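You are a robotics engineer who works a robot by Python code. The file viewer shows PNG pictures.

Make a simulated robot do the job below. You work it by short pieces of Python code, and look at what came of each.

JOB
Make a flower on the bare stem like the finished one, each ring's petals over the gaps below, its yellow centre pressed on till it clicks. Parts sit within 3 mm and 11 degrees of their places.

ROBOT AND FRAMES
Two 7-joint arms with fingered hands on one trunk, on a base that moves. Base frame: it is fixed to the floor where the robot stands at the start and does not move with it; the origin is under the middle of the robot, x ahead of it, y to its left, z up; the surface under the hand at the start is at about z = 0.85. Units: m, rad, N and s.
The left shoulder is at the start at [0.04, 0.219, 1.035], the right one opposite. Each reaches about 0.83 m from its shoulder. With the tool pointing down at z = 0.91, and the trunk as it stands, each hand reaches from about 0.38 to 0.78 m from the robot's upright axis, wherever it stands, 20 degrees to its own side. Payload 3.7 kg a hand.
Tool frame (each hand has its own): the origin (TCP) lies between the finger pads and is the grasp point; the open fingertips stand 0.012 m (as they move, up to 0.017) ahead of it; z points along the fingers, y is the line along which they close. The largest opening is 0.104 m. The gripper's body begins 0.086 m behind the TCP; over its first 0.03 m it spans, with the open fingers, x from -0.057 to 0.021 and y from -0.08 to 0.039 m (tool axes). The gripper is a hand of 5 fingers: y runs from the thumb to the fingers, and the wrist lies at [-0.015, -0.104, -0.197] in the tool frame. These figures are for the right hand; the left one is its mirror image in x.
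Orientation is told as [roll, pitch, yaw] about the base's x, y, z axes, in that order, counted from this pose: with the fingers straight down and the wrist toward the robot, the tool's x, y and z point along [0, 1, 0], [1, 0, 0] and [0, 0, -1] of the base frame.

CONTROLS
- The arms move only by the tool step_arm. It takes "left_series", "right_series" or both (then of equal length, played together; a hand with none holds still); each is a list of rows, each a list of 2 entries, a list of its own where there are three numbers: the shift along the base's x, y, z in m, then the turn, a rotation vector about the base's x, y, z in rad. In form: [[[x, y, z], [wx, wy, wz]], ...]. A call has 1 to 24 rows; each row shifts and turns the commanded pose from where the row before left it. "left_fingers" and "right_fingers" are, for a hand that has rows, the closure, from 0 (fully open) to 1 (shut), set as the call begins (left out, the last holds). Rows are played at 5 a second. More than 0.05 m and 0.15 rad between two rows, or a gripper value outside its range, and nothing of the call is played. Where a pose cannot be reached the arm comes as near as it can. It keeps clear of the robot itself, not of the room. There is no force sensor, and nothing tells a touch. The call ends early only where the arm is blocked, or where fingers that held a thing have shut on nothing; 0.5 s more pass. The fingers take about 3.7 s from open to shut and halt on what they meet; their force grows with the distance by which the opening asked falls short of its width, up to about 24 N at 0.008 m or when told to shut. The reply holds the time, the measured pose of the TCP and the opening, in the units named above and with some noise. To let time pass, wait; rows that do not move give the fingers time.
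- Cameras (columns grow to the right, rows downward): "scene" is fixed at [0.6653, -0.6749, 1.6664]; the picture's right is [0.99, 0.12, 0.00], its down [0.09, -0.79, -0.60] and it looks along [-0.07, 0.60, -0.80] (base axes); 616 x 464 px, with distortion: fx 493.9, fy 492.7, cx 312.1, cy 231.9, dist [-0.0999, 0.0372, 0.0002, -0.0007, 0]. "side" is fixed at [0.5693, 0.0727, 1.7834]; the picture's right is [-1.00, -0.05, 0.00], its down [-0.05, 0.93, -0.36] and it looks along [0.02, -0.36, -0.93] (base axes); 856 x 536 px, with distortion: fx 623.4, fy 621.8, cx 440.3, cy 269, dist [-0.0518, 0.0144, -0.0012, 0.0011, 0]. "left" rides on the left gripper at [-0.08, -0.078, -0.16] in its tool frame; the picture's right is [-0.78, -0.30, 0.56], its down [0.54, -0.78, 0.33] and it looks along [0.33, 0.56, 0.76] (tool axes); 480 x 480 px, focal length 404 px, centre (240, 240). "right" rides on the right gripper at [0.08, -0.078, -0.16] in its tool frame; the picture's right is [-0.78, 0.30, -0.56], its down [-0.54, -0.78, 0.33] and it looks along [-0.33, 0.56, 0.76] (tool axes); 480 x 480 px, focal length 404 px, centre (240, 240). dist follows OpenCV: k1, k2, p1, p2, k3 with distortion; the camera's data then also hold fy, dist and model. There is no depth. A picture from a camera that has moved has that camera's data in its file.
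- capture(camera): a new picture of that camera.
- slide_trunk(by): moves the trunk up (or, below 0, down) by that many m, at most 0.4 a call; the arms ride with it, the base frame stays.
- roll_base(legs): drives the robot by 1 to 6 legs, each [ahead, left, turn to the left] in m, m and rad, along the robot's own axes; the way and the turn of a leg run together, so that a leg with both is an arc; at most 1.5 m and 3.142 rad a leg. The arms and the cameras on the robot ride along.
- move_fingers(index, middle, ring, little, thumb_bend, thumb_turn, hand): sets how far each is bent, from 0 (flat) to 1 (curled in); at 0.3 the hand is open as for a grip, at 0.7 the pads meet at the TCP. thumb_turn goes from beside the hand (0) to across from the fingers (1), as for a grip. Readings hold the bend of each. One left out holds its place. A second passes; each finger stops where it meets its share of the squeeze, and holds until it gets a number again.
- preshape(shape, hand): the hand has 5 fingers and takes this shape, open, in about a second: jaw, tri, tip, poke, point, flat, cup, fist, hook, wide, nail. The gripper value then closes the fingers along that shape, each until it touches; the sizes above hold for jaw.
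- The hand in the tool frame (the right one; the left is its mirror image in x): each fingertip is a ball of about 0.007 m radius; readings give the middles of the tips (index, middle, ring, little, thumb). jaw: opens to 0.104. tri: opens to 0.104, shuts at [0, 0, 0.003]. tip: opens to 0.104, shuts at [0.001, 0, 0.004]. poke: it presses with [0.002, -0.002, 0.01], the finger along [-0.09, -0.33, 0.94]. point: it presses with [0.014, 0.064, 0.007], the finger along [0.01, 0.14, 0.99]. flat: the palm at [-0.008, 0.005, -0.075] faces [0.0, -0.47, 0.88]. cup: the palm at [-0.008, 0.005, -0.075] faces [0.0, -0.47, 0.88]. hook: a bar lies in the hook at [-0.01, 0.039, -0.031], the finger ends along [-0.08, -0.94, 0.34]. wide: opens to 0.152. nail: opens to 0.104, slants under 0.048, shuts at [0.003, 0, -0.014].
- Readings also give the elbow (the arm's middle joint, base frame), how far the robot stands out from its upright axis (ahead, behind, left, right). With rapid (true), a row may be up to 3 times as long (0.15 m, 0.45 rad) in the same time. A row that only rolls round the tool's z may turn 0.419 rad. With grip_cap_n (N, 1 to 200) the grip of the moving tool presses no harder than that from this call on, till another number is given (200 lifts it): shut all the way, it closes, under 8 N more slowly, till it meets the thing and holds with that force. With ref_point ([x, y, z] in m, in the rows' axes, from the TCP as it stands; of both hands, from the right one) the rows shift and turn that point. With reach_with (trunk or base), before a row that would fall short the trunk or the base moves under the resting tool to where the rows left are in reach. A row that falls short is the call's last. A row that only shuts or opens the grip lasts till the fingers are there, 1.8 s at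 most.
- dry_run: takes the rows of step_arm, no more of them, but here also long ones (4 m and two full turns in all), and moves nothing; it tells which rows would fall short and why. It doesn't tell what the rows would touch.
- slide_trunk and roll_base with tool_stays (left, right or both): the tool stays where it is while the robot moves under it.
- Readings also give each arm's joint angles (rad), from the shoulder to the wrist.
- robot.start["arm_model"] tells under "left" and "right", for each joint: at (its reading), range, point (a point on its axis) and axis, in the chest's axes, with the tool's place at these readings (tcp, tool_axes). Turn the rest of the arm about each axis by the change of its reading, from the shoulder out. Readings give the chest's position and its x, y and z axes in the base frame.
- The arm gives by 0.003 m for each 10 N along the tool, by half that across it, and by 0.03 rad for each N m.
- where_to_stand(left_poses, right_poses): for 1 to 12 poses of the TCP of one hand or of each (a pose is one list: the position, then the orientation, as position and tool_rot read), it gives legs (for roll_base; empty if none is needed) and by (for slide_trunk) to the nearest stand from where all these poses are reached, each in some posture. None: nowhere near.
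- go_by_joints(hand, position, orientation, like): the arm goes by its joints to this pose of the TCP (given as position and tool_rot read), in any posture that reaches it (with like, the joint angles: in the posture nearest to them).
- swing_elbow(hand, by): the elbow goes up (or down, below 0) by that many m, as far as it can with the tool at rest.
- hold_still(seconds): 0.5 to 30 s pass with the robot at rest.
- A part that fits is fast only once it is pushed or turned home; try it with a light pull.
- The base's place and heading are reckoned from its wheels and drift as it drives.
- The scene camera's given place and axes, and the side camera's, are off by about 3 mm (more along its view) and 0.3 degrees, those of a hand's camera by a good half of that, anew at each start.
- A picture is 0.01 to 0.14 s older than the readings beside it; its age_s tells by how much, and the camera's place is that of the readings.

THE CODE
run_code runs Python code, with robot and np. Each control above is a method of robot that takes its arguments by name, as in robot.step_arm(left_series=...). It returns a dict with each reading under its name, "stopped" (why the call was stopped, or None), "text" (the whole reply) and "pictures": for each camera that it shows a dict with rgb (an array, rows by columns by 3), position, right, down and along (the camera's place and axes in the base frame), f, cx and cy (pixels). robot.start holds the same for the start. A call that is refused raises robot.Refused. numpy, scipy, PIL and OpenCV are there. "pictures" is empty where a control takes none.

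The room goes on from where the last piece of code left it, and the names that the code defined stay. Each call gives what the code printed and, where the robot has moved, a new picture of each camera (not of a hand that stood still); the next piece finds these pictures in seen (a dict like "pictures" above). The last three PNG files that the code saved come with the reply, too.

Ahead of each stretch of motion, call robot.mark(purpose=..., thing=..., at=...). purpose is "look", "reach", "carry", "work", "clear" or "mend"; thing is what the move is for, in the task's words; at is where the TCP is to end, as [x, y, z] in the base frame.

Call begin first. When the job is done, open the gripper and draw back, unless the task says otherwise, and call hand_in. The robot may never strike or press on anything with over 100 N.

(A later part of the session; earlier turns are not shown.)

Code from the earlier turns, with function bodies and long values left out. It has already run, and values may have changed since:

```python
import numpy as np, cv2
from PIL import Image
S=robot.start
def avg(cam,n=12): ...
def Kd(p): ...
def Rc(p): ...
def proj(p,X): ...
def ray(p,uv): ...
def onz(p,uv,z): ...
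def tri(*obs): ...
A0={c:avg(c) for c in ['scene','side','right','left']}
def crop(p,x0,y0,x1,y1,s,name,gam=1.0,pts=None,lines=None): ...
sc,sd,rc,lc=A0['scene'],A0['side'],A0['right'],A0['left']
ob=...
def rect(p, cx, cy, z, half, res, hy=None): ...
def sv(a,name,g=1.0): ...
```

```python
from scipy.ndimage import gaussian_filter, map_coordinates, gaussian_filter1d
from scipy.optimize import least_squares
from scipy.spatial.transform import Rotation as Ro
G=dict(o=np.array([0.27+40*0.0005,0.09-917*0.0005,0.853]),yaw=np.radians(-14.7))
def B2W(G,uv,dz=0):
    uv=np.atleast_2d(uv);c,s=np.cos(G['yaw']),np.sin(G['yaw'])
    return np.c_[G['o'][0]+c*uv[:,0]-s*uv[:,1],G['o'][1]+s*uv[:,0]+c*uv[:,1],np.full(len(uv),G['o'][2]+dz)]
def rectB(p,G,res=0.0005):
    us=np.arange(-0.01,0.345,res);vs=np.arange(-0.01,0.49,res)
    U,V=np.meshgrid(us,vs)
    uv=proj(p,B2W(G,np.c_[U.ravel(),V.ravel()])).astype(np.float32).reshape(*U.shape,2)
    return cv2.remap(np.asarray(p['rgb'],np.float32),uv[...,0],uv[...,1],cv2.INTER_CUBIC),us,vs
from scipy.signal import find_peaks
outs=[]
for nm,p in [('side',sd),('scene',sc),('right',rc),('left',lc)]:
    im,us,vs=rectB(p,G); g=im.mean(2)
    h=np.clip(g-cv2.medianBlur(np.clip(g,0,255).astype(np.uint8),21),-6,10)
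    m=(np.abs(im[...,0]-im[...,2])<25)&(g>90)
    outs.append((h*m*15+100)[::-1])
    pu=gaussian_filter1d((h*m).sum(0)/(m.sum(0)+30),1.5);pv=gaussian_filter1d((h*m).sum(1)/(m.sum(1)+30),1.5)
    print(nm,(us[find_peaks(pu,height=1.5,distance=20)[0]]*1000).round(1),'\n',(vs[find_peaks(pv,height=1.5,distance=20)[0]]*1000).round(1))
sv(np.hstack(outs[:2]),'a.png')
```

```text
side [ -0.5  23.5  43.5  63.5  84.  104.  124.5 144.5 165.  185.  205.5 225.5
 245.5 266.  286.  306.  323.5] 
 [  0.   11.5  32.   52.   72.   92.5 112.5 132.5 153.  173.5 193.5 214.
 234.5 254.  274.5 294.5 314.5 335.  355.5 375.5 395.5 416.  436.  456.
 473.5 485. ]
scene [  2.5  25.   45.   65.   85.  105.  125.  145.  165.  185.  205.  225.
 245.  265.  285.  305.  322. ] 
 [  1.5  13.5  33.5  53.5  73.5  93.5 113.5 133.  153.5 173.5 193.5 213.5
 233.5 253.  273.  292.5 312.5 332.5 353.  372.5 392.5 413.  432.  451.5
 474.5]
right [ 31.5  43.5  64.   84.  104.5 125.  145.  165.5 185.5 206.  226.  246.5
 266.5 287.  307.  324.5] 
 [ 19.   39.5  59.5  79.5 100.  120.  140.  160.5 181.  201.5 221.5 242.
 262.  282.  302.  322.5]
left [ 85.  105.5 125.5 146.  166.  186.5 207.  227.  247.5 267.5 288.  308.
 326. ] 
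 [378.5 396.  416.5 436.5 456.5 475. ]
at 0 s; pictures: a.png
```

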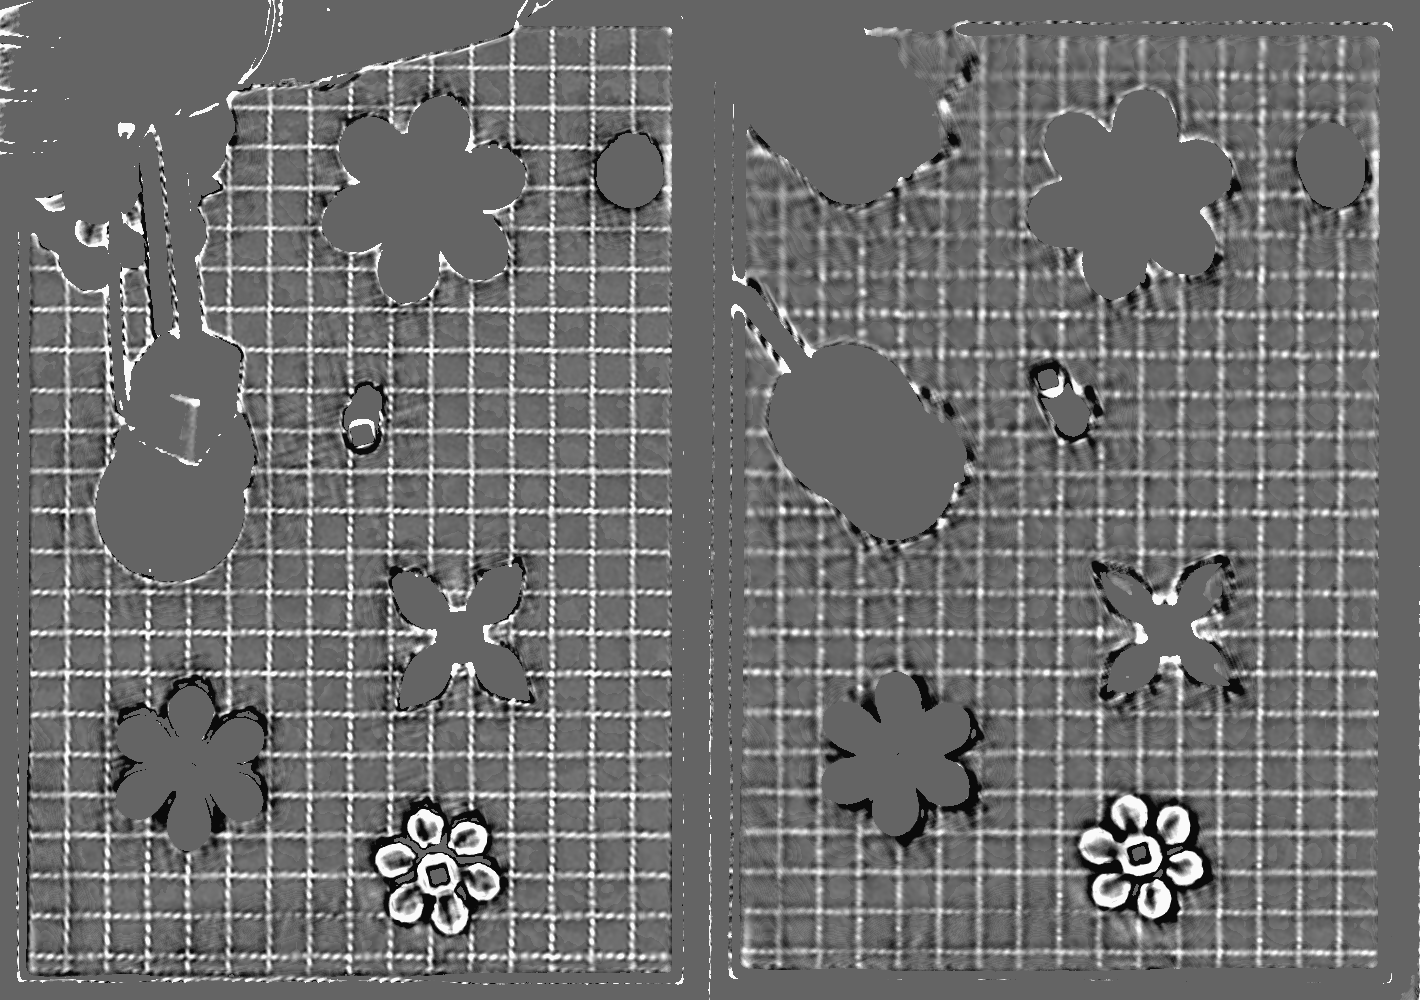

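```python
G0=dict(o=B2W(G,[[0.024,0.016]])[0],yaw=G['yaw']); G0['o'][2]=0.858
PITCH=0.02
def withpose(p,pos,R):
    q=dict(p);q['position']=np.array(pos);q['right'],q['down'],q['along']=R;return q
def adj(p,x):
    return withpose(p,p['position']+x[:3],Rc(p)@Ro.from_rotvec(x[3:6]).as_matrix().T)
def gridobs(p,G,rng=0.004,minc=2.0):
    rgb=np.asarray(p['rgb'],np.float32);g=rgb.mean(2);H,W=g.shape
    sat=rgb.max(2)-rgb.min(2)
    good=((sat<32)&(g>70)&(rgb[...,0]<rgb[...,2]+6)).astype(np.float32)
    out=[]
    ts=np.arange(-rng-0.002,rng+0.00201,0.0002);ss=np.linspace(-0.007,0.007,15)
    T,Sg=np.meshgrid(ts,ss)
    for ax in (0,1):
        for i in range(15 if ax==0 else 23):
            for j in (range(0,22) if ax==0 else range(-1,14)):
                a=i*PITCH;b=(j+.5)*PITCH
                uv=np.c_[a+T.ravel(),b+Sg.ravel()]
                if ax==1: uv=uv[:,::-1]
                Xw=B2W(G,uv)
                if (Xw[0]-p['position'])@p['along']<0.05: continue
                px=proj(p,Xw)
                if px.min()<2 or px[:,0].max()>W-3 or px[:,1].max()>H-3: continue
                if map_coordinates(good,px.T[::-1],order=1).min()<0.9: continue
                pr=map_coordinates(g,px.T[::-1],order=1).reshape(T.shape).mean(0)
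                pr=pr-np.polyval(np.polyfit(ts,pr,1),ts)
                pr=gaussian_filter1d(pr,2.5)
                k=10+np.argmax(pr[10:-10])
                if pr[k]<pr[k-1] or pr[k]<pr[k+1]: continue
                c=pr[k]-max(pr[k-10],pr[k+10])
                if c<minc or c>30 or abs(pr[k-10]-pr[k+10])>1.2*c: continue
                d=ts[k]+0.0002*0.5*(pr[k-1]-pr[k+1])/(pr[k-1]-2*pr[k]+pr[k+1])
                q=[a+d,b] if ax==0 else [b,a+d]
                out.append([ax,a,*proj(p,B2W(G,[q]))[0]])
    return np.array(out)
def W2B(G,X):
    X=np.atleast_2d(X);c,s=np.cos(G['yaw']),np.sin(G['yaw']);d=X[:,:2]-G['o'][:2]
    return np.c_[c*d[:,0]+s*d[:,1],-s*d[:,0]+c*d[:,1]]
def gres(p,G,o):
    X=np.atleast_2d(onz(p,o[:,2:4],G['o'][2]));uv=W2B(G,X)
    r=np.where(o[:,0]==0,uv[:,0],uv[:,1])-o[:,1]
    return r/np.linalg.norm(X-p['position'],axis=1)*p['f']
def gridfit(p,G,rngs=(0.007,0.003,0.002),verbose=True):
    x=np.zeros(6);q=p
    for rng in rngs:
        o=gridobs(q,G,rng)
        s=least_squares(lambda x:np.r_[gres(adj(p,x),G,o)/0.15,x[:3]/0.006,x[3:]/0.01],x,loss='soft_l1',x_scale=0.001)
        x=s.x;q=adj(p,x)
    r=gres(q,G,o);q['gobs']=o[np.abs(r)<0.5]
    if verbose: print(len(o),'mad px',np.median(np.abs(r)).round(3),'dpos mm',(x[:3]*1000).round(1),'drot deg',np.degrees(x[3:]).round(2),'sd mm',(np.sqrt(np.diag(np.linalg.inv(s.jac.T@s.jac)))[:3]*1000).round(2))
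    return q
C0={c:gridfit(A0[c],G0) for c in A0}
SC,SD,RC,LC=C0['scene'],C0['side'],C0['right'],C0['left']
for k,(a,b) in ob.items(): print(k,tri((SC,a),(SD,b)))
print('white r',tri((RC,(93.7,247.7)),(SD,ob['white'][1])),tri((RC,(93.7,247.7)),(SC,ob['white'][0])))
print('leaves r',tri((RC,(27.6,171.5)),(SD,ob['leaves'][1])),tri((RC,(27.6,171.5)),(SC,ob['leaves'][0])))
```

```text
327 mad px 0.041 dpos mm [-0.8 -0.8  3.8] drot deg [ 0.26 -0.12  0.13] sd mm [0.58 0.51 0.49]
403 mad px 0.072 dpos mm [-3.4 -2.1 -3.3] drot deg [ 0.12 -0.14  0.06] sd mm [0.72 0.65 0.35]
151 mad px 0.06 dpos mm [ 1.9 -2.9  0.5] drot deg [-0.04  0.26  0.  ] sd mm [0.64 0.53 0.56]
26 mad px 0.023 dpos mm [-1.1 -0.8 -0.6] drot deg [0.16 0.07 0.06] sd mm [2.5  3.26 1.23]
white (array([ 0.5066, -0.3617,  0.8707]), array([0.0001, 0.0001]))
pink (array([ 0.4015, -0.2817,  0.8709]), array([0., 0.]))
leaves (array([ 0.5458, -0.2541,  0.8707]), array([0.0001, 0.0001]))
spacer (array([ 0.5255, -0.1388,  0.8929]), array([0.0001, 0.0001]))
red (array([ 0.5828, -0.0417,  0.8681]), array([0., 0.]))
yellow (array([ 0.6831, -0.0546,  0.8725]), array([0.0004, 0.0004]))
tip (array([ 0.4315, -0.145 ,  1.0022]), array([0.0005, 0.0005]))
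white r (array([ 0.5061, -0.3618,  0.8696]), array([0.0005, 0.0005])) (array([ 0.5062, -0.3612,  0.8689]), array([0.0003, 0.0003]))
leaves r (array([ 0.5457, -0.2543,  0.8695]), array([0.0003, 0.0003])) (array([ 0.5455, -0.254 ,  0.8699]), array([0.0003, 0.0003]))
at 0 s; pictures: none, as the robot has not moved
```

```python
parts={'leaves':(0.5457,-0.2542,0.870),'red':(0.5828,-0.0417,0.869),'pink':(0.4015,-0.2817,0.870),'white':(0.5064,-0.3616,0.870)}
def tile(p,c,half=0.056,res=0.00025):
    im=np.clip(rect(p,c[0],c[1],c[2],half,res),0,255);im=(255*(im/255)**0.7).astype(np.uint8).copy()
    return im
Image.fromarray(np.vstack([np.hstack([tile(p,parts[k]) for k in parts]) for p in (SD,SC)])).save('a.png')
pp=dict(parts);pp['spacer']=(0.5255,-0.1388,0.893)
Image.fromarray(np.vstack([np.hstack([tile(p,pp[k],0.016,0.0001) for k in pp]) for p in (SD,SC,RC)])).save('b.png')
```

```text
at 0 s; pictures: a.png, b.png
```

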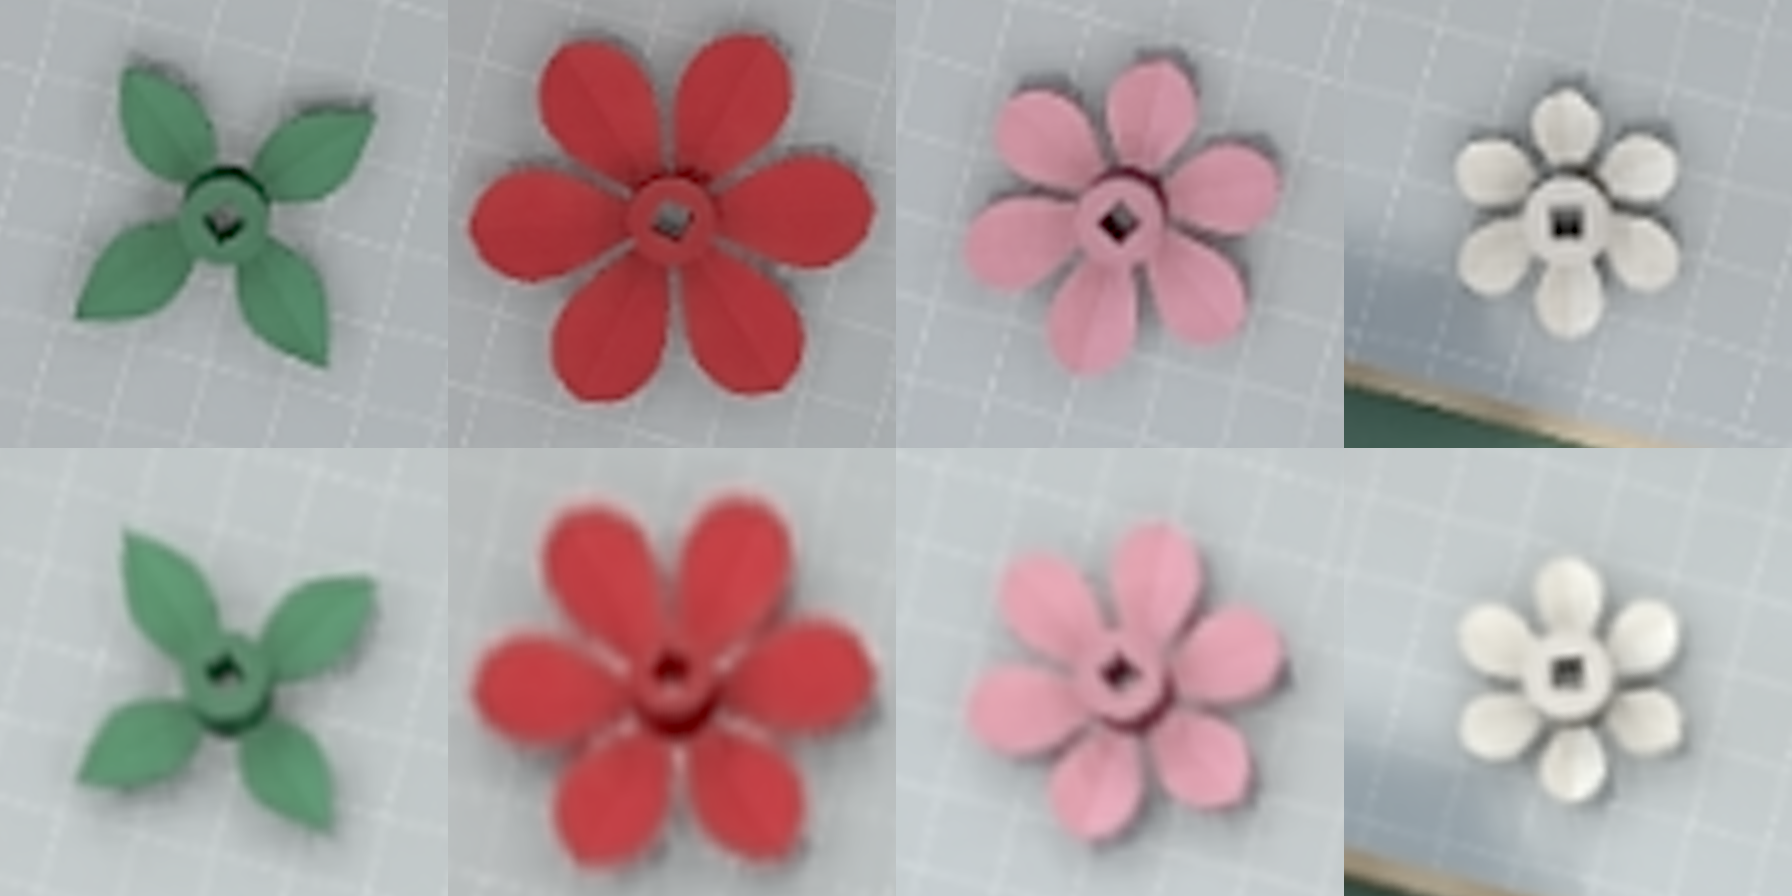

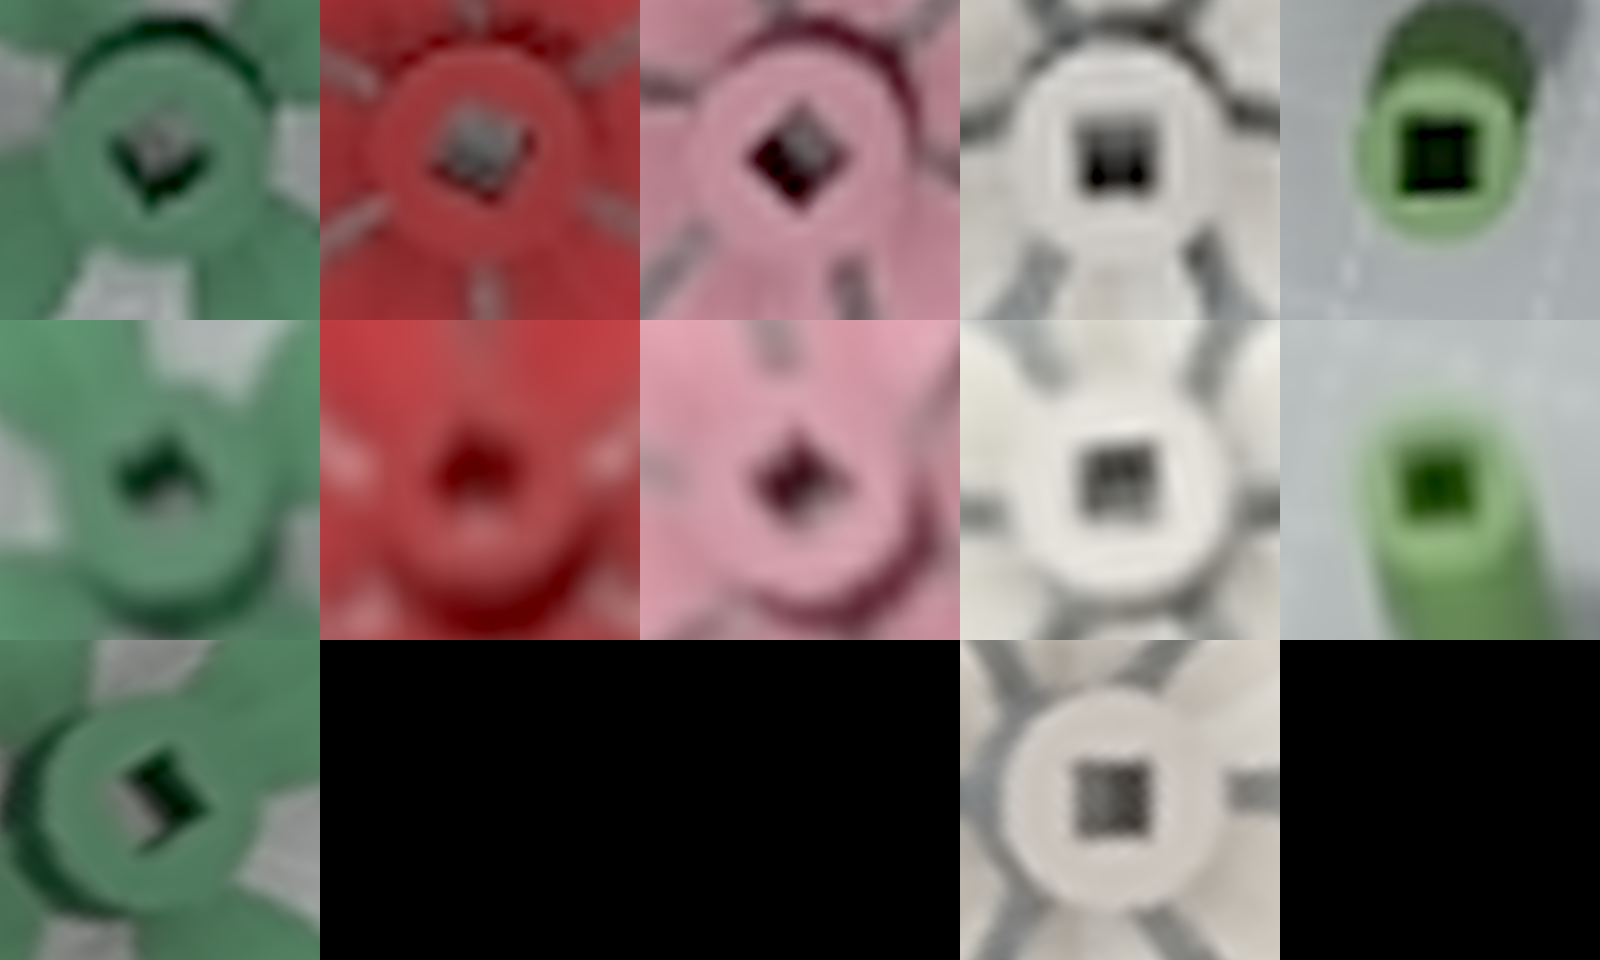

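```python
print('collar top',tri((SC,(195+388/14-.5,200+527/14-.5)),(SD,(515+500/16-.5,320+468/16-.5))))
print('shoulder',tri((SC,(195+303/14-.5,200+160/14-.5)),(SD,(515+648/16-.5,320+250/16-.5))))
print('pin',tri((SC,(195+292/14-.5,200+130/14-.5)),(SD,(515+664/16-.5,320+224/16-.5))))
print('rim',tri((SC,(195+403/14-.5,200+572/14-.5)),(SD,(515+484/16-.5,320+500/16-.5))))
print('model cap',tri((SC,(210+428/12-.5,130+165/12-.5)),(SD,(340+1002/5-.5,380+410/5-.5))))
print('model red tips',tri((SC,(210+757/12-.5,130+358/12-.5)),(SD,(340+770/5-.5,380+425/5-.5))), tri((SC,(210+157/12-.5,130+338/12-.5)),(SD,(340+1186/5-.5,380+425/5-.5))))
print('left cam body',tri((SC,(255,14)),(SD,(532,384))), LC['position'])
print('right cam px',proj(SD,RC['position']), 'left',proj(SD,LC['position']),proj(SC,LC['position']))
R0=np.array([[0,1,0],[1,0,0],[0,0,-1.]]).T
def toolR(rpy): return Ro.from_euler('xyz',rpy).as_matrix()@R0
p0=np.array(S['right_position'])
for nm,pos,yaw in [('leaves',(0.546,-0.254,0.873),-10.7),('stem',(0.4315,-0.145,1.03),25),('stemlow',(0.4315,-0.145,0.94),25),('spacer',(0.5255,-0.139,0.888),42),('red',(0.583,-0.042,0.875),62.5),('stem70',(0.4315,-0.145,1.03),70),('stem-20',(0.4315,-0.145,1.03),-20),('pink',(0.4015,-0.2817,0.875),17),('white',(0.506,-0.362,0.875),31),('yellow',(0.683,-0.055,0.875),30)]:
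    r=robot.dry_run(right_series=[[list(np.array(pos)-p0),[0,0,np.radians(yaw)]]])
    print(nm,r['text'])
crop(SD,540,0,840,120,4,'a.png',0.6)
crop(SC,200,0,380,110,6,'b.png',0.6)
crop(SC,0,180,170,330,6,'c.png',0.6);
```

```text
collar top (array([ 0.431 , -0.1449,  0.9199]), array([0.0001, 0.0001]))
shoulder (array([ 0.4311, -0.1442,  0.9972]), array([0.0001, 0.0001]))
pin (array([ 0.4308, -0.1447,  1.0037]), array([0., 0.]))
rim (array([ 0.4311, -0.1445,  0.9091]), array([0.0004, 0.0004]))
model cap (array([0.4526, 0.0161, 1.014 ]), array([0.0003, 0.0003]))
model red tips (array([0.5038, 0.0197, 0.9729]), array([0.0007, 0.0007])) (array([0.4011, 0.0146, 0.9709]), array([0.0005, 0.0005]))
left cam body (array([ 0.5029, -0.0201,  1.3047]), array([0.0011, 0.0011])) [ 0.50967858 -0.01415501  1.29204501]
right cam px [[761.71219757  44.21770298]] left [[519.76510595 394.24473353]] [[260.30246063  20.16784085]]
leaves every row is in reach
right fingertips at the last pose, as now bent (base frame): [[0.603, -0.258, 0.871], [0.601, -0.275, 0.87], [0.598, -0.292, 0.874], [0.593, -0.306, 0.893], [0.487, -0.243, 0.872]]
stem every row is in reach
right fingertips at the last pose, as now bent (base frame): [[0.481, -0.115, 1.028], [0.489, -0.13, 1.027], [0.496, -0.145, 1.031], [0.5, -0.16, 1.05], [0.377, -0.17, 1.029]]
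stemlow every row is in reach
right fingertips at the last pose, as now bent (base frame): [[0.481, -0.115, 0.938], [0.489, -0.13, 0.937], [0.496, -0.145, 0.941], [0.5, -0.16, 0.96], [0.377, -0.17, 0.939]]
spacer every row is in reach
right fingertips at the last pose, as now bent (base frame): [[0.564, -0.095, 0.886], [0.576, -0.107, 0.885], [0.587, -0.12, 0.889], [0.596, -0.132, 0.908], [0.481, -0.178, 0.887]]
red right hand would fall short: row 1 (row 1: joint 1, 2 at its end (1 is at the shoulder); short by 0.062 m and 0.14 rad; another posture of the arm reaches the last pose; with reach_with the robot looks for a place from which the rows are in reach)
right fingertips at the last pose, as now bent (base frame): [[0.604, 0.013, 0.873], [0.619, 0.006, 0.872], [0.634, -0.002, 0.876], [0.647, -0.011, 0.895], [0.555, -0.094, 0.874]]
stem70 every row is in reach
right fingertips at the last pose, as now bent (base frame): [[0.445, -0.088, 1.028], [0.461, -0.093, 1.027], [0.477, -0.099, 1.031], [0.491, -0.106, 1.05], [0.41, -0.2, 1.029]]
stem-20 every row is in reach
right fingertips at the last pose, as now bent (base frame): [[0.487, -0.159, 1.028], [0.482, -0.175, 1.027], [0.476, -0.191, 1.031], [0.469, -0.205, 1.05], [0.375, -0.124, 1.029]]
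pink every row is in reach
right fingertips at the last pose, as now bent (base frame): [[0.454, -0.259, 0.873], [0.46, -0.275, 0.872], [0.465, -0.291, 0.876], [0.468, -0.306, 0.895], [0.344, -0.299, 0.874]]
white every row is in reach
right fingertips at the last pose, as now bent (base frame): [[0.552, -0.327, 0.873], [0.561, -0.341, 0.872], [0.57, -0.355, 0.876], [0.576, -0.369, 0.895], [0.455, -0.392, 0.874]]
yellow right hand would fall short: row 1 (row 1: joint 1, 2 at its end (1 is at the shoulder); short by 0.127 m and 0.122 rad; another posture of the arm reaches the last pose; with reach_with the robot looks for a place from which the rows are in reach)
right fingertips at the last pose, as now bent (base frame): [[0.729, -0.02, 0.873], [0.739, -0.035, 0.872], [0.747, -0.049, 0.876], [0.753, -0.063, 0.895], [0.631, -0.084, 0.874]]
at 0 s; pictures: scene, side, a.png, b.png, c.png
```

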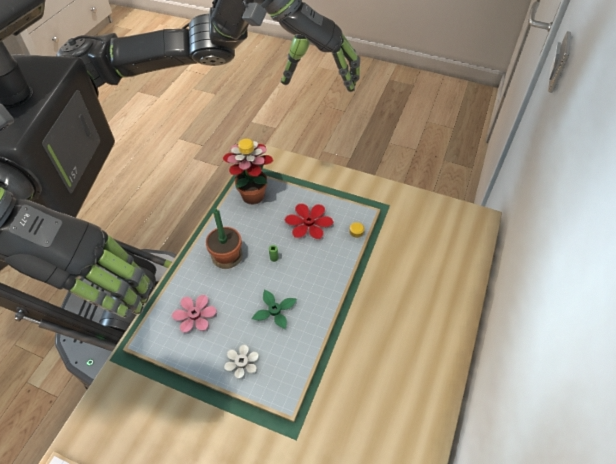

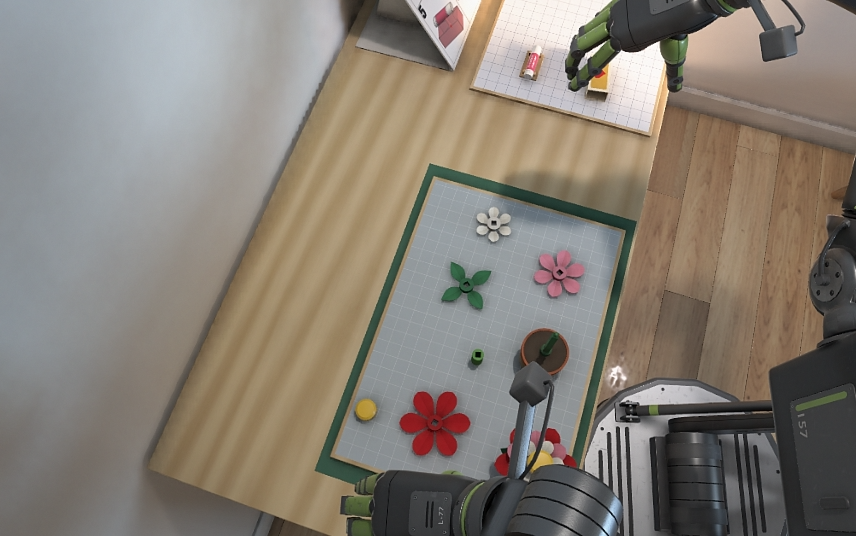

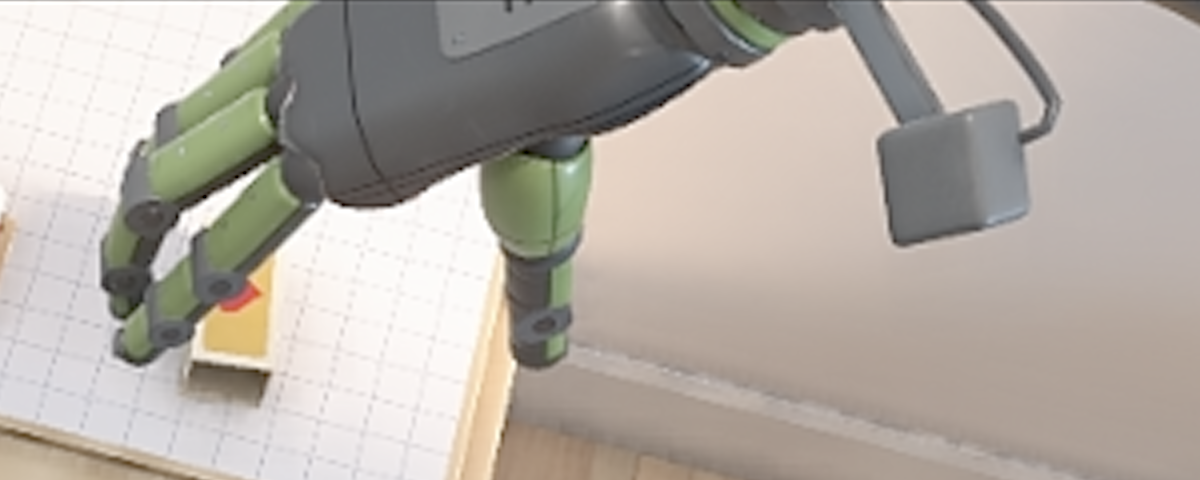

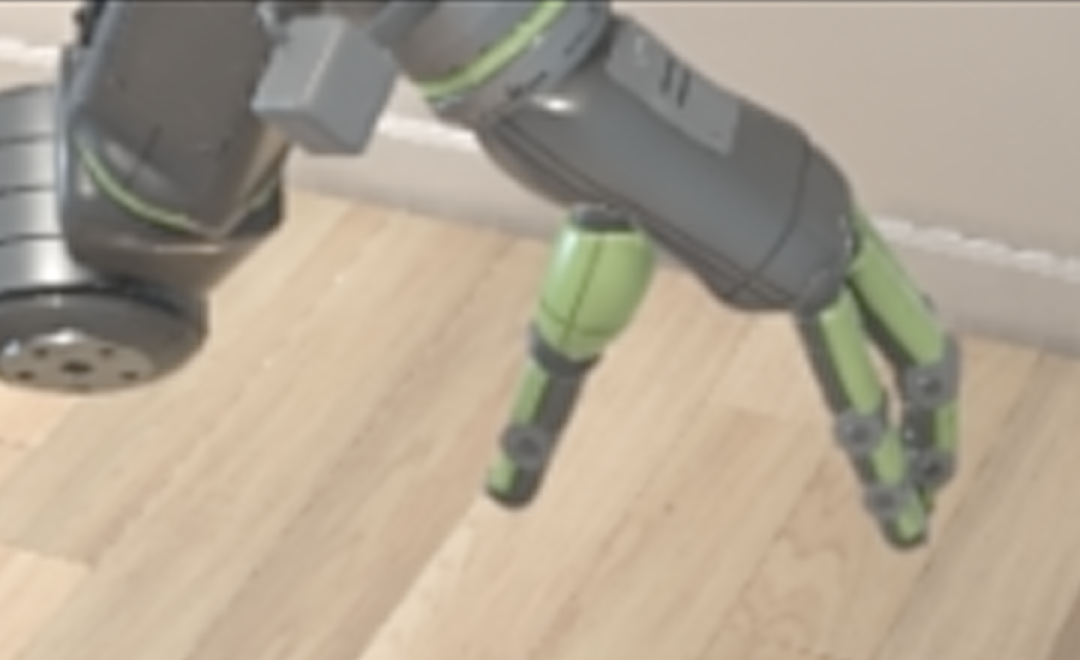

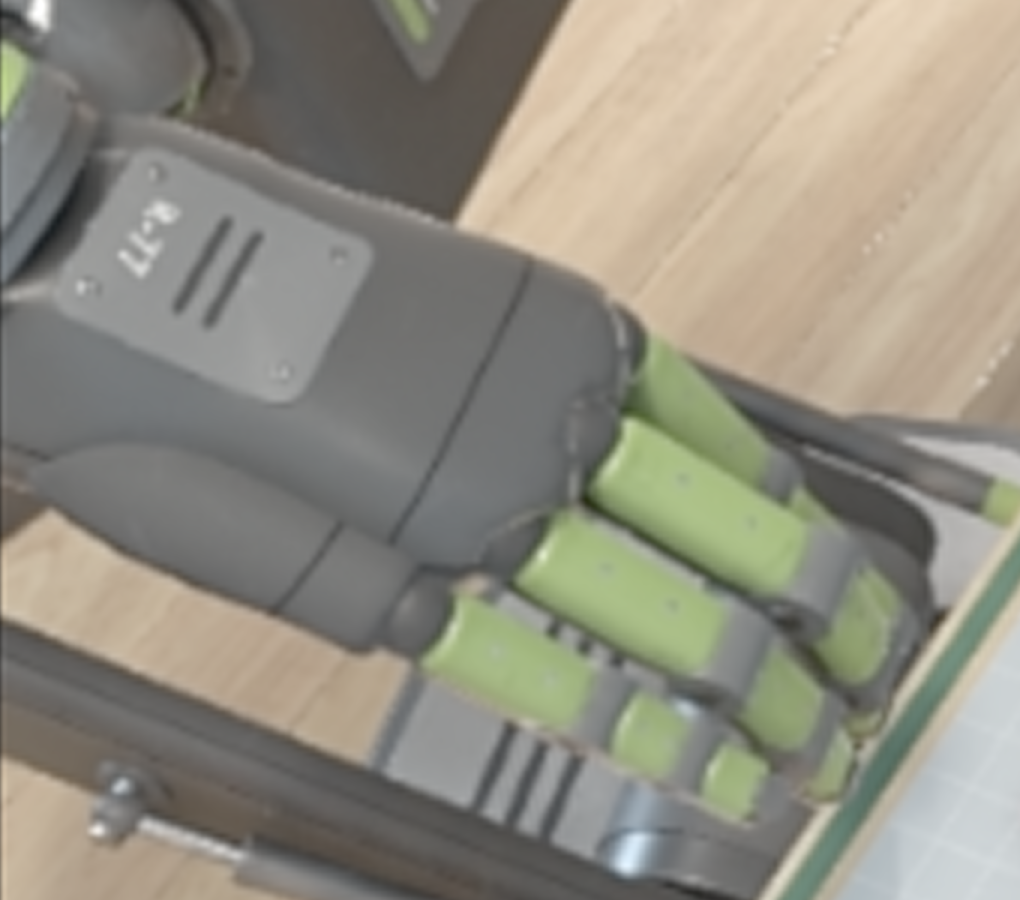

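```python
AM=S['arm_model']
def FK(q,hand='right',chest=None):
    m=AM[hand];R=np.eye(3);t=np.zeros(3);pts=[]
    for i in range(7):
        a=np.array(m['axis'][i]);a/=np.linalg.norm(a);p=np.array(m['point'][i])
        pts.append(R@p+t)
        Ri=Ro.from_rotvec(a*(q[i]-m['at'][i])).as_matrix()
        t=t+R@(p-Ri@p);R=R@Ri
    cp=np.array(S['chest position'] if chest is None else chest);CA=np.array(S['chest axes']).T
    return cp+CA@(R@np.array(m['tcp'])+t),CA@R@np.array(m['tool_axes']).T,cp+np.array(pts)@CA.T
def IK(pos,yaw,ez,hand='right',q0=None):
    Rt=toolR([0,0,np.radians(yaw)]);rg=np.array(AM[hand]['range'])
    def f(q):
        p,R,pts=FK(q,hand);return np.r_[(p-pos)*10,Ro.from_matrix(R@Rt.T).as_rotvec()*3,(pts[3][2]-ez)*0.3]
    s=least_squares(f,q0 if q0 is not None else [1.5,0.7,-1.2,1.4,1.2,-1.3,0.],bounds=(rg[:,0],rg[:,1]))
    return s.x.round(2),np.linalg.norm(s.fun[:6]).round(3),FK(s.x,hand)[2][3].round(3)
print(FK(S['right_joint angles']))
for nm,pos,yaw in [('leaves up',(0.546,-0.254,0.96),-10.7),('leaves',(0.546,-0.254,0.873),-10.7),('stem',(0.4315,-0.145,1.03),25),('stemlow',(0.4315,-0.145,0.94),25),('spacer',(0.5255,-0.139,0.888),42),('red',(0.583,-0.042,0.875),62.5),('stem70',(0.4315,-0.145,1.03),70),('stem-20',(0.4315,-0.145,1.03),-20),('pink',(0.4015,-0.2817,0.875),17),('white',(0.506,-0.362,0.875),31),('yellow',(0.683,-0.055,0.875),30),('yellow',(0.683,-0.055,0.875),10)]:
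    for ez in (1.0,1.08): print(nm,*IK(np.array(pos),yaw,ez))
```

```text
(array([ 0.37519783, -0.40547122,  1.17742151]), array([[ 4.52872123e-04,  1.00000147e+00,  2.20262383e-04],
       [ 1.00000445e+00, -4.58126934e-04, -2.85705295e-04],
       [-2.85325005e-04,  1.20892470e-04, -1.00000620e+00]]), array([[ 0.04020108, -0.15060153,  1.03590048],
       [ 0.0402012 , -0.2191017 ,  1.03588403],
       [ 0.03215642, -0.29880244,  1.08733722],
       [ 0.02989827, -0.47965927,  1.2175845 ],
       [ 0.1059845 , -0.47202941,  1.27538062],
       [ 0.27072048, -0.42043914,  1.37461249],
       [ 0.30376869, -0.42046365,  1.33067326]]))
leaves up [ 1.36  0.78 -0.87  1.76  0.94 -1.77  0.87] 0.0 [ 0.273 -0.432  1.   ]
leaves up [ 1.77  0.9  -1.44  1.76  1.19 -1.5   1.02] 0.0 [ 0.247 -0.456  1.08 ]
leaves [ 1.36  0.91 -1.18  1.84  0.94 -1.49  1.03] 0.0 [ 0.247 -0.458  1.   ]
leaves [ 1.81  0.94 -1.77  1.84  1.11 -1.24  1.18] 0.0 [ 0.239 -0.463  1.08 ]
stem [ 1.38  0.59 -0.57  2.02  1.26 -2.    0.67] 0.0 [ 0.309 -0.385  1.   ]
stem [ 1.72  0.84 -1.06  2.02  1.49 -1.62  0.74] 0.0 [ 0.261 -0.443  1.08 ]
stemlow [ 1.35  0.85 -0.92  2.17  1.25 -1.59  0.75] 0.0 [ 0.258 -0.448  1.   ]
stemlow [ 1.78  0.96 -1.44  2.17  1.38 -1.3   0.83] 0.0 [ 0.232 -0.468  1.08 ]
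spacer [ 1.38  0.79 -1.15  1.76  1.37 -1.24  0.2 ] 0.0 [ 0.274 -0.432  1.   ]
spacer [ 1.78  0.83 -1.69  1.76  1.58 -0.95  0.23] 0.0 [ 0.264 -0.44   1.08 ]
red [ 1.42  0.42 -1.19  1.27  1.53 -1.22 -0.3 ] 0.0 [ 0.336 -0.331  1.   ]
red [ 1.73  0.45 -1.73  1.27  1.95 -0.92 -0.36] 0.0 [ 0.331 -0.339  1.08 ]
stem70 [ 1.37  0.63 -0.57  1.77  1.67 -1.82 -0.11] 0.0 [ 0.3   -0.398  1.   ]
stem70 [ 1.74  0.87 -1.15  1.77  1.95 -1.45 -0.2 ] 0.0 [ 0.255 -0.449  1.08 ]
stem-20 [ 1.87  0.64 -1.23  2.02  1.35 -2.01  1.58] 0.002 [ 0.291 -0.395  1.121]
stem-20 [ 1.87  0.64 -1.23  2.02  1.35 -2.01  1.58] 0.001 [ 0.291 -0.395  1.121]
pink [ 0.85  1.38 -0.64  2.29  1.28 -1.27  0.57] 0.0 [ 0.105 -0.528  1.   ]
pink [ 2.47  1.4  -2.39  2.29  1.34 -0.99  0.65] 0.0 [ 0.094 -0.529  1.08 ]
white [ 1.16  1.24 -0.93  1.67  1.57 -1.19 -0.17] 0.0 [ 0.153 -0.514  1.   ]
white [ 2.05  1.26 -2.06  1.67  1.84 -0.9  -0.22] 0.0 [ 0.144 -0.516  1.08 ]
yellow [ 1.42  0.19 -1.04  0.88  1.08 -1.2   0.06] 0.0 [ 0.353 -0.262  1.   ]
yellow [ 1.73  0.24 -1.79  0.87  1.73 -0.89  0.12] 0.0 [ 0.35  -0.274  1.08 ]
yellow [ 1.43  0.18 -1.1   0.96  0.87 -1.28  0.53] 0.0 [ 0.354 -0.257  1.   ]
yellow [ 1.72  0.22 -1.76  0.96  1.4  -1.    0.68] 0.0 [ 0.351 -0.268  1.08 ]
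at 0 s; pictures: none, as the robot has not moved
```

```python
qa=np.array(S['right_joint angles']);qb,_,_=IK(np.array([0.546,-0.254,0.96]),-10.7,1.07);print(qb)
camT=np.array([0.08,-0.078,-0.16])
for s in np.linspace(0,1,11):
    p,R,pts=FK(qa+(qb-qa)*s);print(round(s,1),p.round(3),'cam',(p+R@camT).round(3),'elbow',pts[3].round(3),'z',R[:,2].round(2))
```

```text
[ 1.71  0.9  -1.37  1.76  1.16 -1.53  1.01]
0.0 [ 0.375 -0.405  1.177] cam [ 0.297 -0.325  1.337] elbow [ 0.03  -0.48   1.218] z [ 0. -0. -1.]
0.1 [ 0.367 -0.457  1.143] cam [ 0.3   -0.382  1.311] elbow [ 0.014 -0.502  1.179] z [ 0.01  0.1  -1.  ]
0.2 [ 0.366 -0.488  1.1  ] cam [ 0.31  -0.424  1.275] elbow [ 0.011 -0.519  1.138] z [ 0.01  0.2  -0.98]
0.3 [ 0.376 -0.5    1.053] cam [ 0.329 -0.447  1.235] elbow [ 0.02  -0.53   1.098] z [ 0.    0.28 -0.96]
0.4 [ 0.395 -0.492  1.01 ] cam [ 0.356 -0.45   1.197] elbow [ 0.04  -0.536  1.064] z [-0.02  0.34 -0.94]
0.5 [ 0.421 -0.468  0.975] cam [ 0.388 -0.432  1.164] elbow [ 0.07  -0.536  1.036] z [-0.05  0.37 -0.93]
0.6 [ 0.451 -0.432  0.951] cam [ 0.421 -0.397  1.14 ] elbow [ 0.106 -0.53   1.02 ] z [-0.08  0.37 -0.93]
0.7 [ 0.48  -0.388  0.938] cam [ 0.451 -0.346  1.126] elbow [ 0.145 -0.518  1.015] z [-0.1   0.33 -0.94]
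0.8 [ 0.507 -0.341  0.936] cam [ 0.472 -0.287  1.12 ] elbow [ 0.185 -0.502  1.022] z [-0.1   0.25 -0.96]
0.9 [ 0.529 -0.296  0.943] cam [ 0.483 -0.223  1.118] elbow [ 0.221 -0.481  1.04 ] z [-0.07  0.14 -0.99]
1.0 [ 0.546 -0.256  0.957] cam [ 0.486 -0.162  1.117] elbow [ 0.25  -0.455  1.069] z [-0. -0. -1.]
at 0 s; pictures: none, as the robot has not moved
```

```python
LOG=[]
def show(r):
    global LAST
    LAST=r;LOG.append({k:v for k,v in r.items() if k!='pictures'})
    print('t',r['time_s'],'stopped',r['stopped'],'pos',r['right_position'],'rot deg',np.degrees(r['right_tool_rot']).round(2),'open',r['right_opening'])
    print(' tips',r['right_fingertips'],'bend',r['right_bend']);print(' q',r['right_joint angles'],'elbow',r['right_elbow'],'chest',r['chest position'])
robot.mark(purpose='reach',thing='green leaves',at=[0.546,-0.254,0.874])
r=robot.preshape(shape='tip',hand='right');show(r)
r=robot.go_by_joints(hand='right',position=[0.546,-0.254,0.97],orientation=[0,0,float(np.radians(-10.7))],like=[float(v) for v in qb]);show(r);print(r['text'])
```

```text
t 0.9 stopped None pos [0.376, -0.4072, 1.1749] rot deg [0.11 0.17 0.06] open 0.1033
 tips [[0.0, 0.0579, 0.0026], [-0.0089, -0.0044, -0.0419], [-0.025, -0.0085, -0.0495], [-0.0366, -0.0094, -0.0566], [-0.0007, -0.0589, 0.002]] bend [0.31, 0.9, 0.92, 0.93, 0.3, 0.97]
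 q [0.154, 2.15, 0.464, 1.587, 2.075, -1.471, 0.262] elbow [0.0312, -0.4804, 1.2209] chest [0.0013, -0.0018, 1.0353]
t 4.9 stopped None pos [0.5468, -0.2553, 0.9703] rot deg [  0.23   0.29 -10.66] open 0.1042
 tips [[-0.0001, 0.0576, 0.0017], [-0.0091, -0.0051, -0.0469], [-0.0252, -0.0068, -0.0547], [-0.0363, -0.0089, -0.0613], [-0.0003, -0.0591, 0.0022]] bend [0.3, 0.93, 0.95, 0.96, 0.3, 0.97]
 q [1.702, 0.885, -1.304, 1.751, 1.164, -1.58, 0.99] elbow [0.253, -0.4538, 1.0677] chest [0.0032, -0.002, 1.0338]
time_s: 4.9
left_position: [0.589, 0.0653, 1.1328]
left_tool_rot: [0.002, 0.003, 0.0]
left_opening: 0.1036
left_shape: jaw
left_bend: [0.3, 0.3, 0.3, 0.3, 0.3, 0.97]
left_fingertips: [[-0.0062, 0.0584, 0.0031], [0.0114, 0.0589, 0.0034], [0.0277, 0.0599, 0.0002], [0.0428, 0.0568, -0.0191], [-0.0003, -0.0592, 0.0022]]
left_joint angles: [1.766, 0.044, -0.653, 1.031, 0.651, -1.962, 0.569]
left_elbow: [0.348, 0.2225, 1.1108]
right_position: [0.5468, -0.2553, 0.9703]
right_tool_rot: [0.004, 0.005, -0.186]
right_opening: 0.1042
right_shape: tip
right_bend: [0.3, 0.93, 0.95, 0.96, 0.3, 0.97]
right_fingertips: [[-0.0001, 0.0576, 0.0017], [-0.0091, -0.0051, -0.0469], [-0.0252, -0.0068, -0.0547], [-0.0363, -0.0089, -0.0613], [-0.0003, -0.0591, 0.0022]]
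right_joint angles: [1.702, 0.885, -1.304, 1.751, 1.164, -1.58, 0.99]
right_elbow: [0.253, -0.4538, 1.0677]
trunk travel left (down, up): [-0.273, 0.199]
robot x, y, heading: [0.0012, 0.0019, -0.004]
stands out: [0.665, 0.41, 0.294, 0.526]
chest position: [0.0032, -0.002, 1.0338]
chest axes: [[1.0, 0.0, -0.0023], [0.0, 1.0, 0.0012], [0.0023, -0.0012, 1.0]]
at 5 s; pictures: scene, right, side
```

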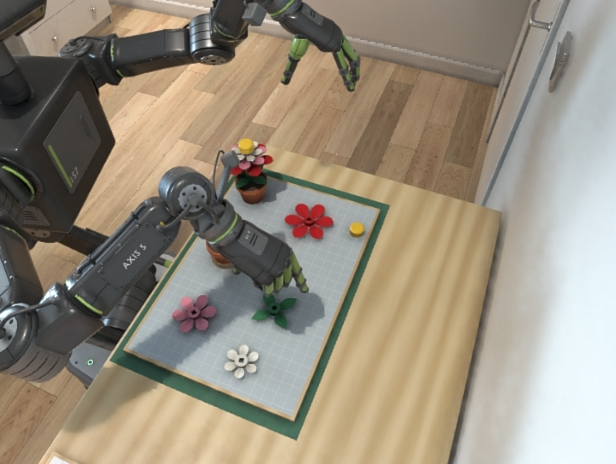

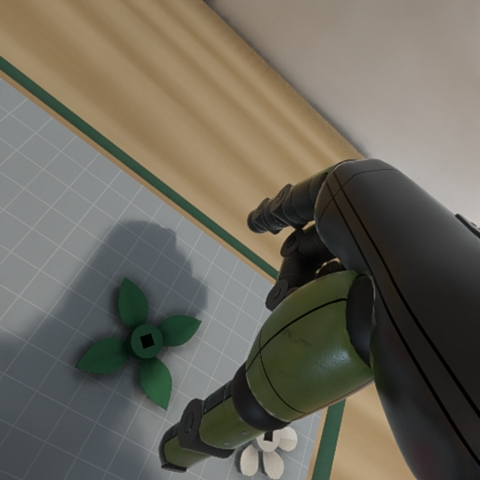

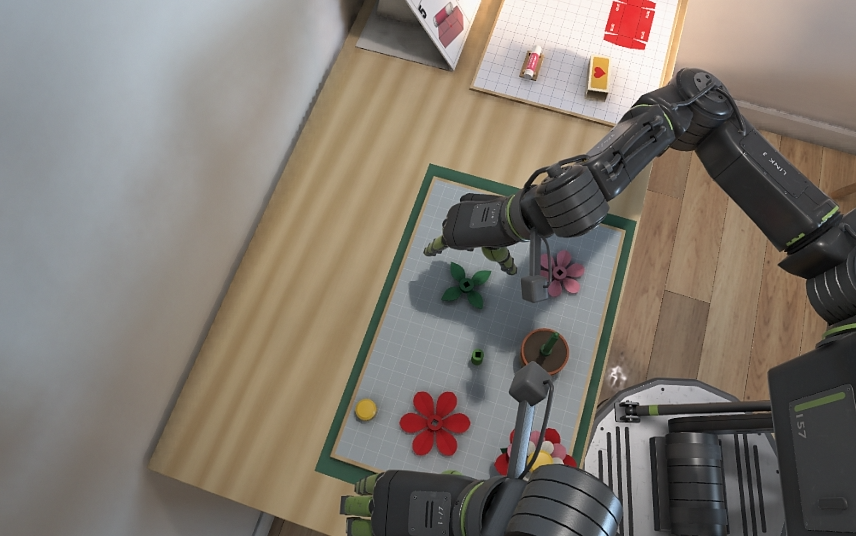

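```python
def gridobs(p,G,rng=0.004,minc=1.5):
    rgb=np.asarray(p['rgb'],np.float32);g=rgb.mean(2);H,W=g.shape
    sat=rgb.max(2)-rgb.min(2)
    good=((sat<34)&(g>50)&(rgb[...,0]<rgb[...,2]+6)&(rgb[...,1]<rgb[...,2]+8)).astype(np.float32)
    if p.get('mask') is not None: good*=p['mask']
    out=[]
    ts=np.arange(-rng-0.002,rng+0.00201,0.0002);ss=np.linspace(-0.007,0.007,29)
    T,Sg=np.meshgrid(ts,ss)
    for ax in (0,1):
        for i in range(15 if ax==0 else 23):
            for j in (range(0,22) if ax==0 else range(-1,14)):
                a=i*PITCH;b=(j+.5)*PITCH
                uv=np.c_[a+T.ravel(),b+Sg.ravel()]
                if ax==1: uv=uv[:,::-1]
                Xw=B2W(G,uv)
                if (Xw[0]-p['position'])@p['along']<0.05: continue
                px=proj(p,Xw)
                if px.min()<2 or px[:,0].max()>W-3 or px[:,1].max()>H-3: continue
                if map_coordinates(good,px.T[::-1],order=1).min()<0.9: continue
                pr=map_coordinates(g,px.T[::-1],order=1).reshape(T.shape).mean(0)
                pr=pr-np.polyval(np.polyfit(ts,pr,1),ts)
                pr=gaussian_filter1d(pr,2.5)
                k=10+np.argmax(pr[10:-10])
                if pr[k]<pr[k-1] or pr[k]<pr[k+1]: continue
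                c=pr[k]-max(pr[k-10],pr[k+10])
                if c<minc or c>30 or abs(pr[k-10]-pr[k+10])>1.0*c: continue
                d=ts[k]+0.0002*0.5*(pr[k-1]-pr[k+1])/(pr[k-1]-2*pr[k]+pr[k+1])
                q=[a+d,b] if ax==0 else [b,a+d]
                out.append([ax,a,*proj(p,B2W(G,[q]))[0]])
    return np.array(out)
H1=avg('right',16);print(H1['position'],seen['right']['position'],H1['along'],seen['right']['along']);H1c=gridfit(H1,G0)
HV=[(A0['right'],RC,S),(H1,H1c,LAST)]
SD1=dict(SD);SD1['rgb']=avg('side',4)['rgb'];SC1=dict(SC);SC1['rgb']=avg('scene',4)['rgb']
def tipsW(r): return np.array(r['right_position'])+np.array(r['right_fingertips'])@toolR(r['right_tool_rot']).T
def circ(c,r,n=48): a=np.linspace(0,2*np.pi,n);return np.c_[c[0]+r*np.cos(a),c[1]+r*np.sin(a),np.full(n,c[2])]
def ball(p,c,r=0.007):
    v=c-p['position'];v/=np.linalg.norm(v);a=np.cross(v,[1,0,0]);a/=np.linalg.norm(a);b=np.cross(v,a);t=np.linspace(0,2*np.pi,40)
    return proj(p,c+r*(np.outer(np.cos(t),a)+np.outer(np.sin(t),b)))
def sq(c,w,ang):
    a=np.radians(ang+45+90*np.arange(5));return np.c_[c[0]+w/2**.5*np.cos(a),c[1]+w/2**.5*np.sin(a),np.full(5,c[2])]
c=np.array([0.5457,-0.2542,0.870])
crop(H1c,65,270,215,420,7,'a.png',0.55,lines=[proj(H1c,circ(c,0.011)),proj(H1c,sq(c,0.008,34.3))])
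crop(H1,140,160,360,480,4,'b.png',0.55,lines=[ball(H1,t) for t in tipsW(LAST)])
a=crop(SD1,415,200,535,300,7,None,0.6,lines=[ball(SD1,t) for t in tipsW(LAST)[[0,4]]]);b=crop(SC1,225,235,325,335,7,None,0.6,lines=[ball(SC1,t) for t in tipsW(LAST)[[0,4]]])
Image.fromarray(np.hstack([a,b])).save('c.png')
```

```text
[ 0.4859 -0.1629  1.1308] [ 0.4859 -0.1629  1.1308] [ 0.4821 -0.429  -0.764 ] [ 0.4821 -0.429  -0.764 ]
107 mad px 0.02 dpos mm [-2.1 -1.5 -1.6] drot deg [-0.09  0.07 -0.04] sd mm [0.27 0.18 0.17]
at 5 s; pictures: a.png, b.png, c.png
```

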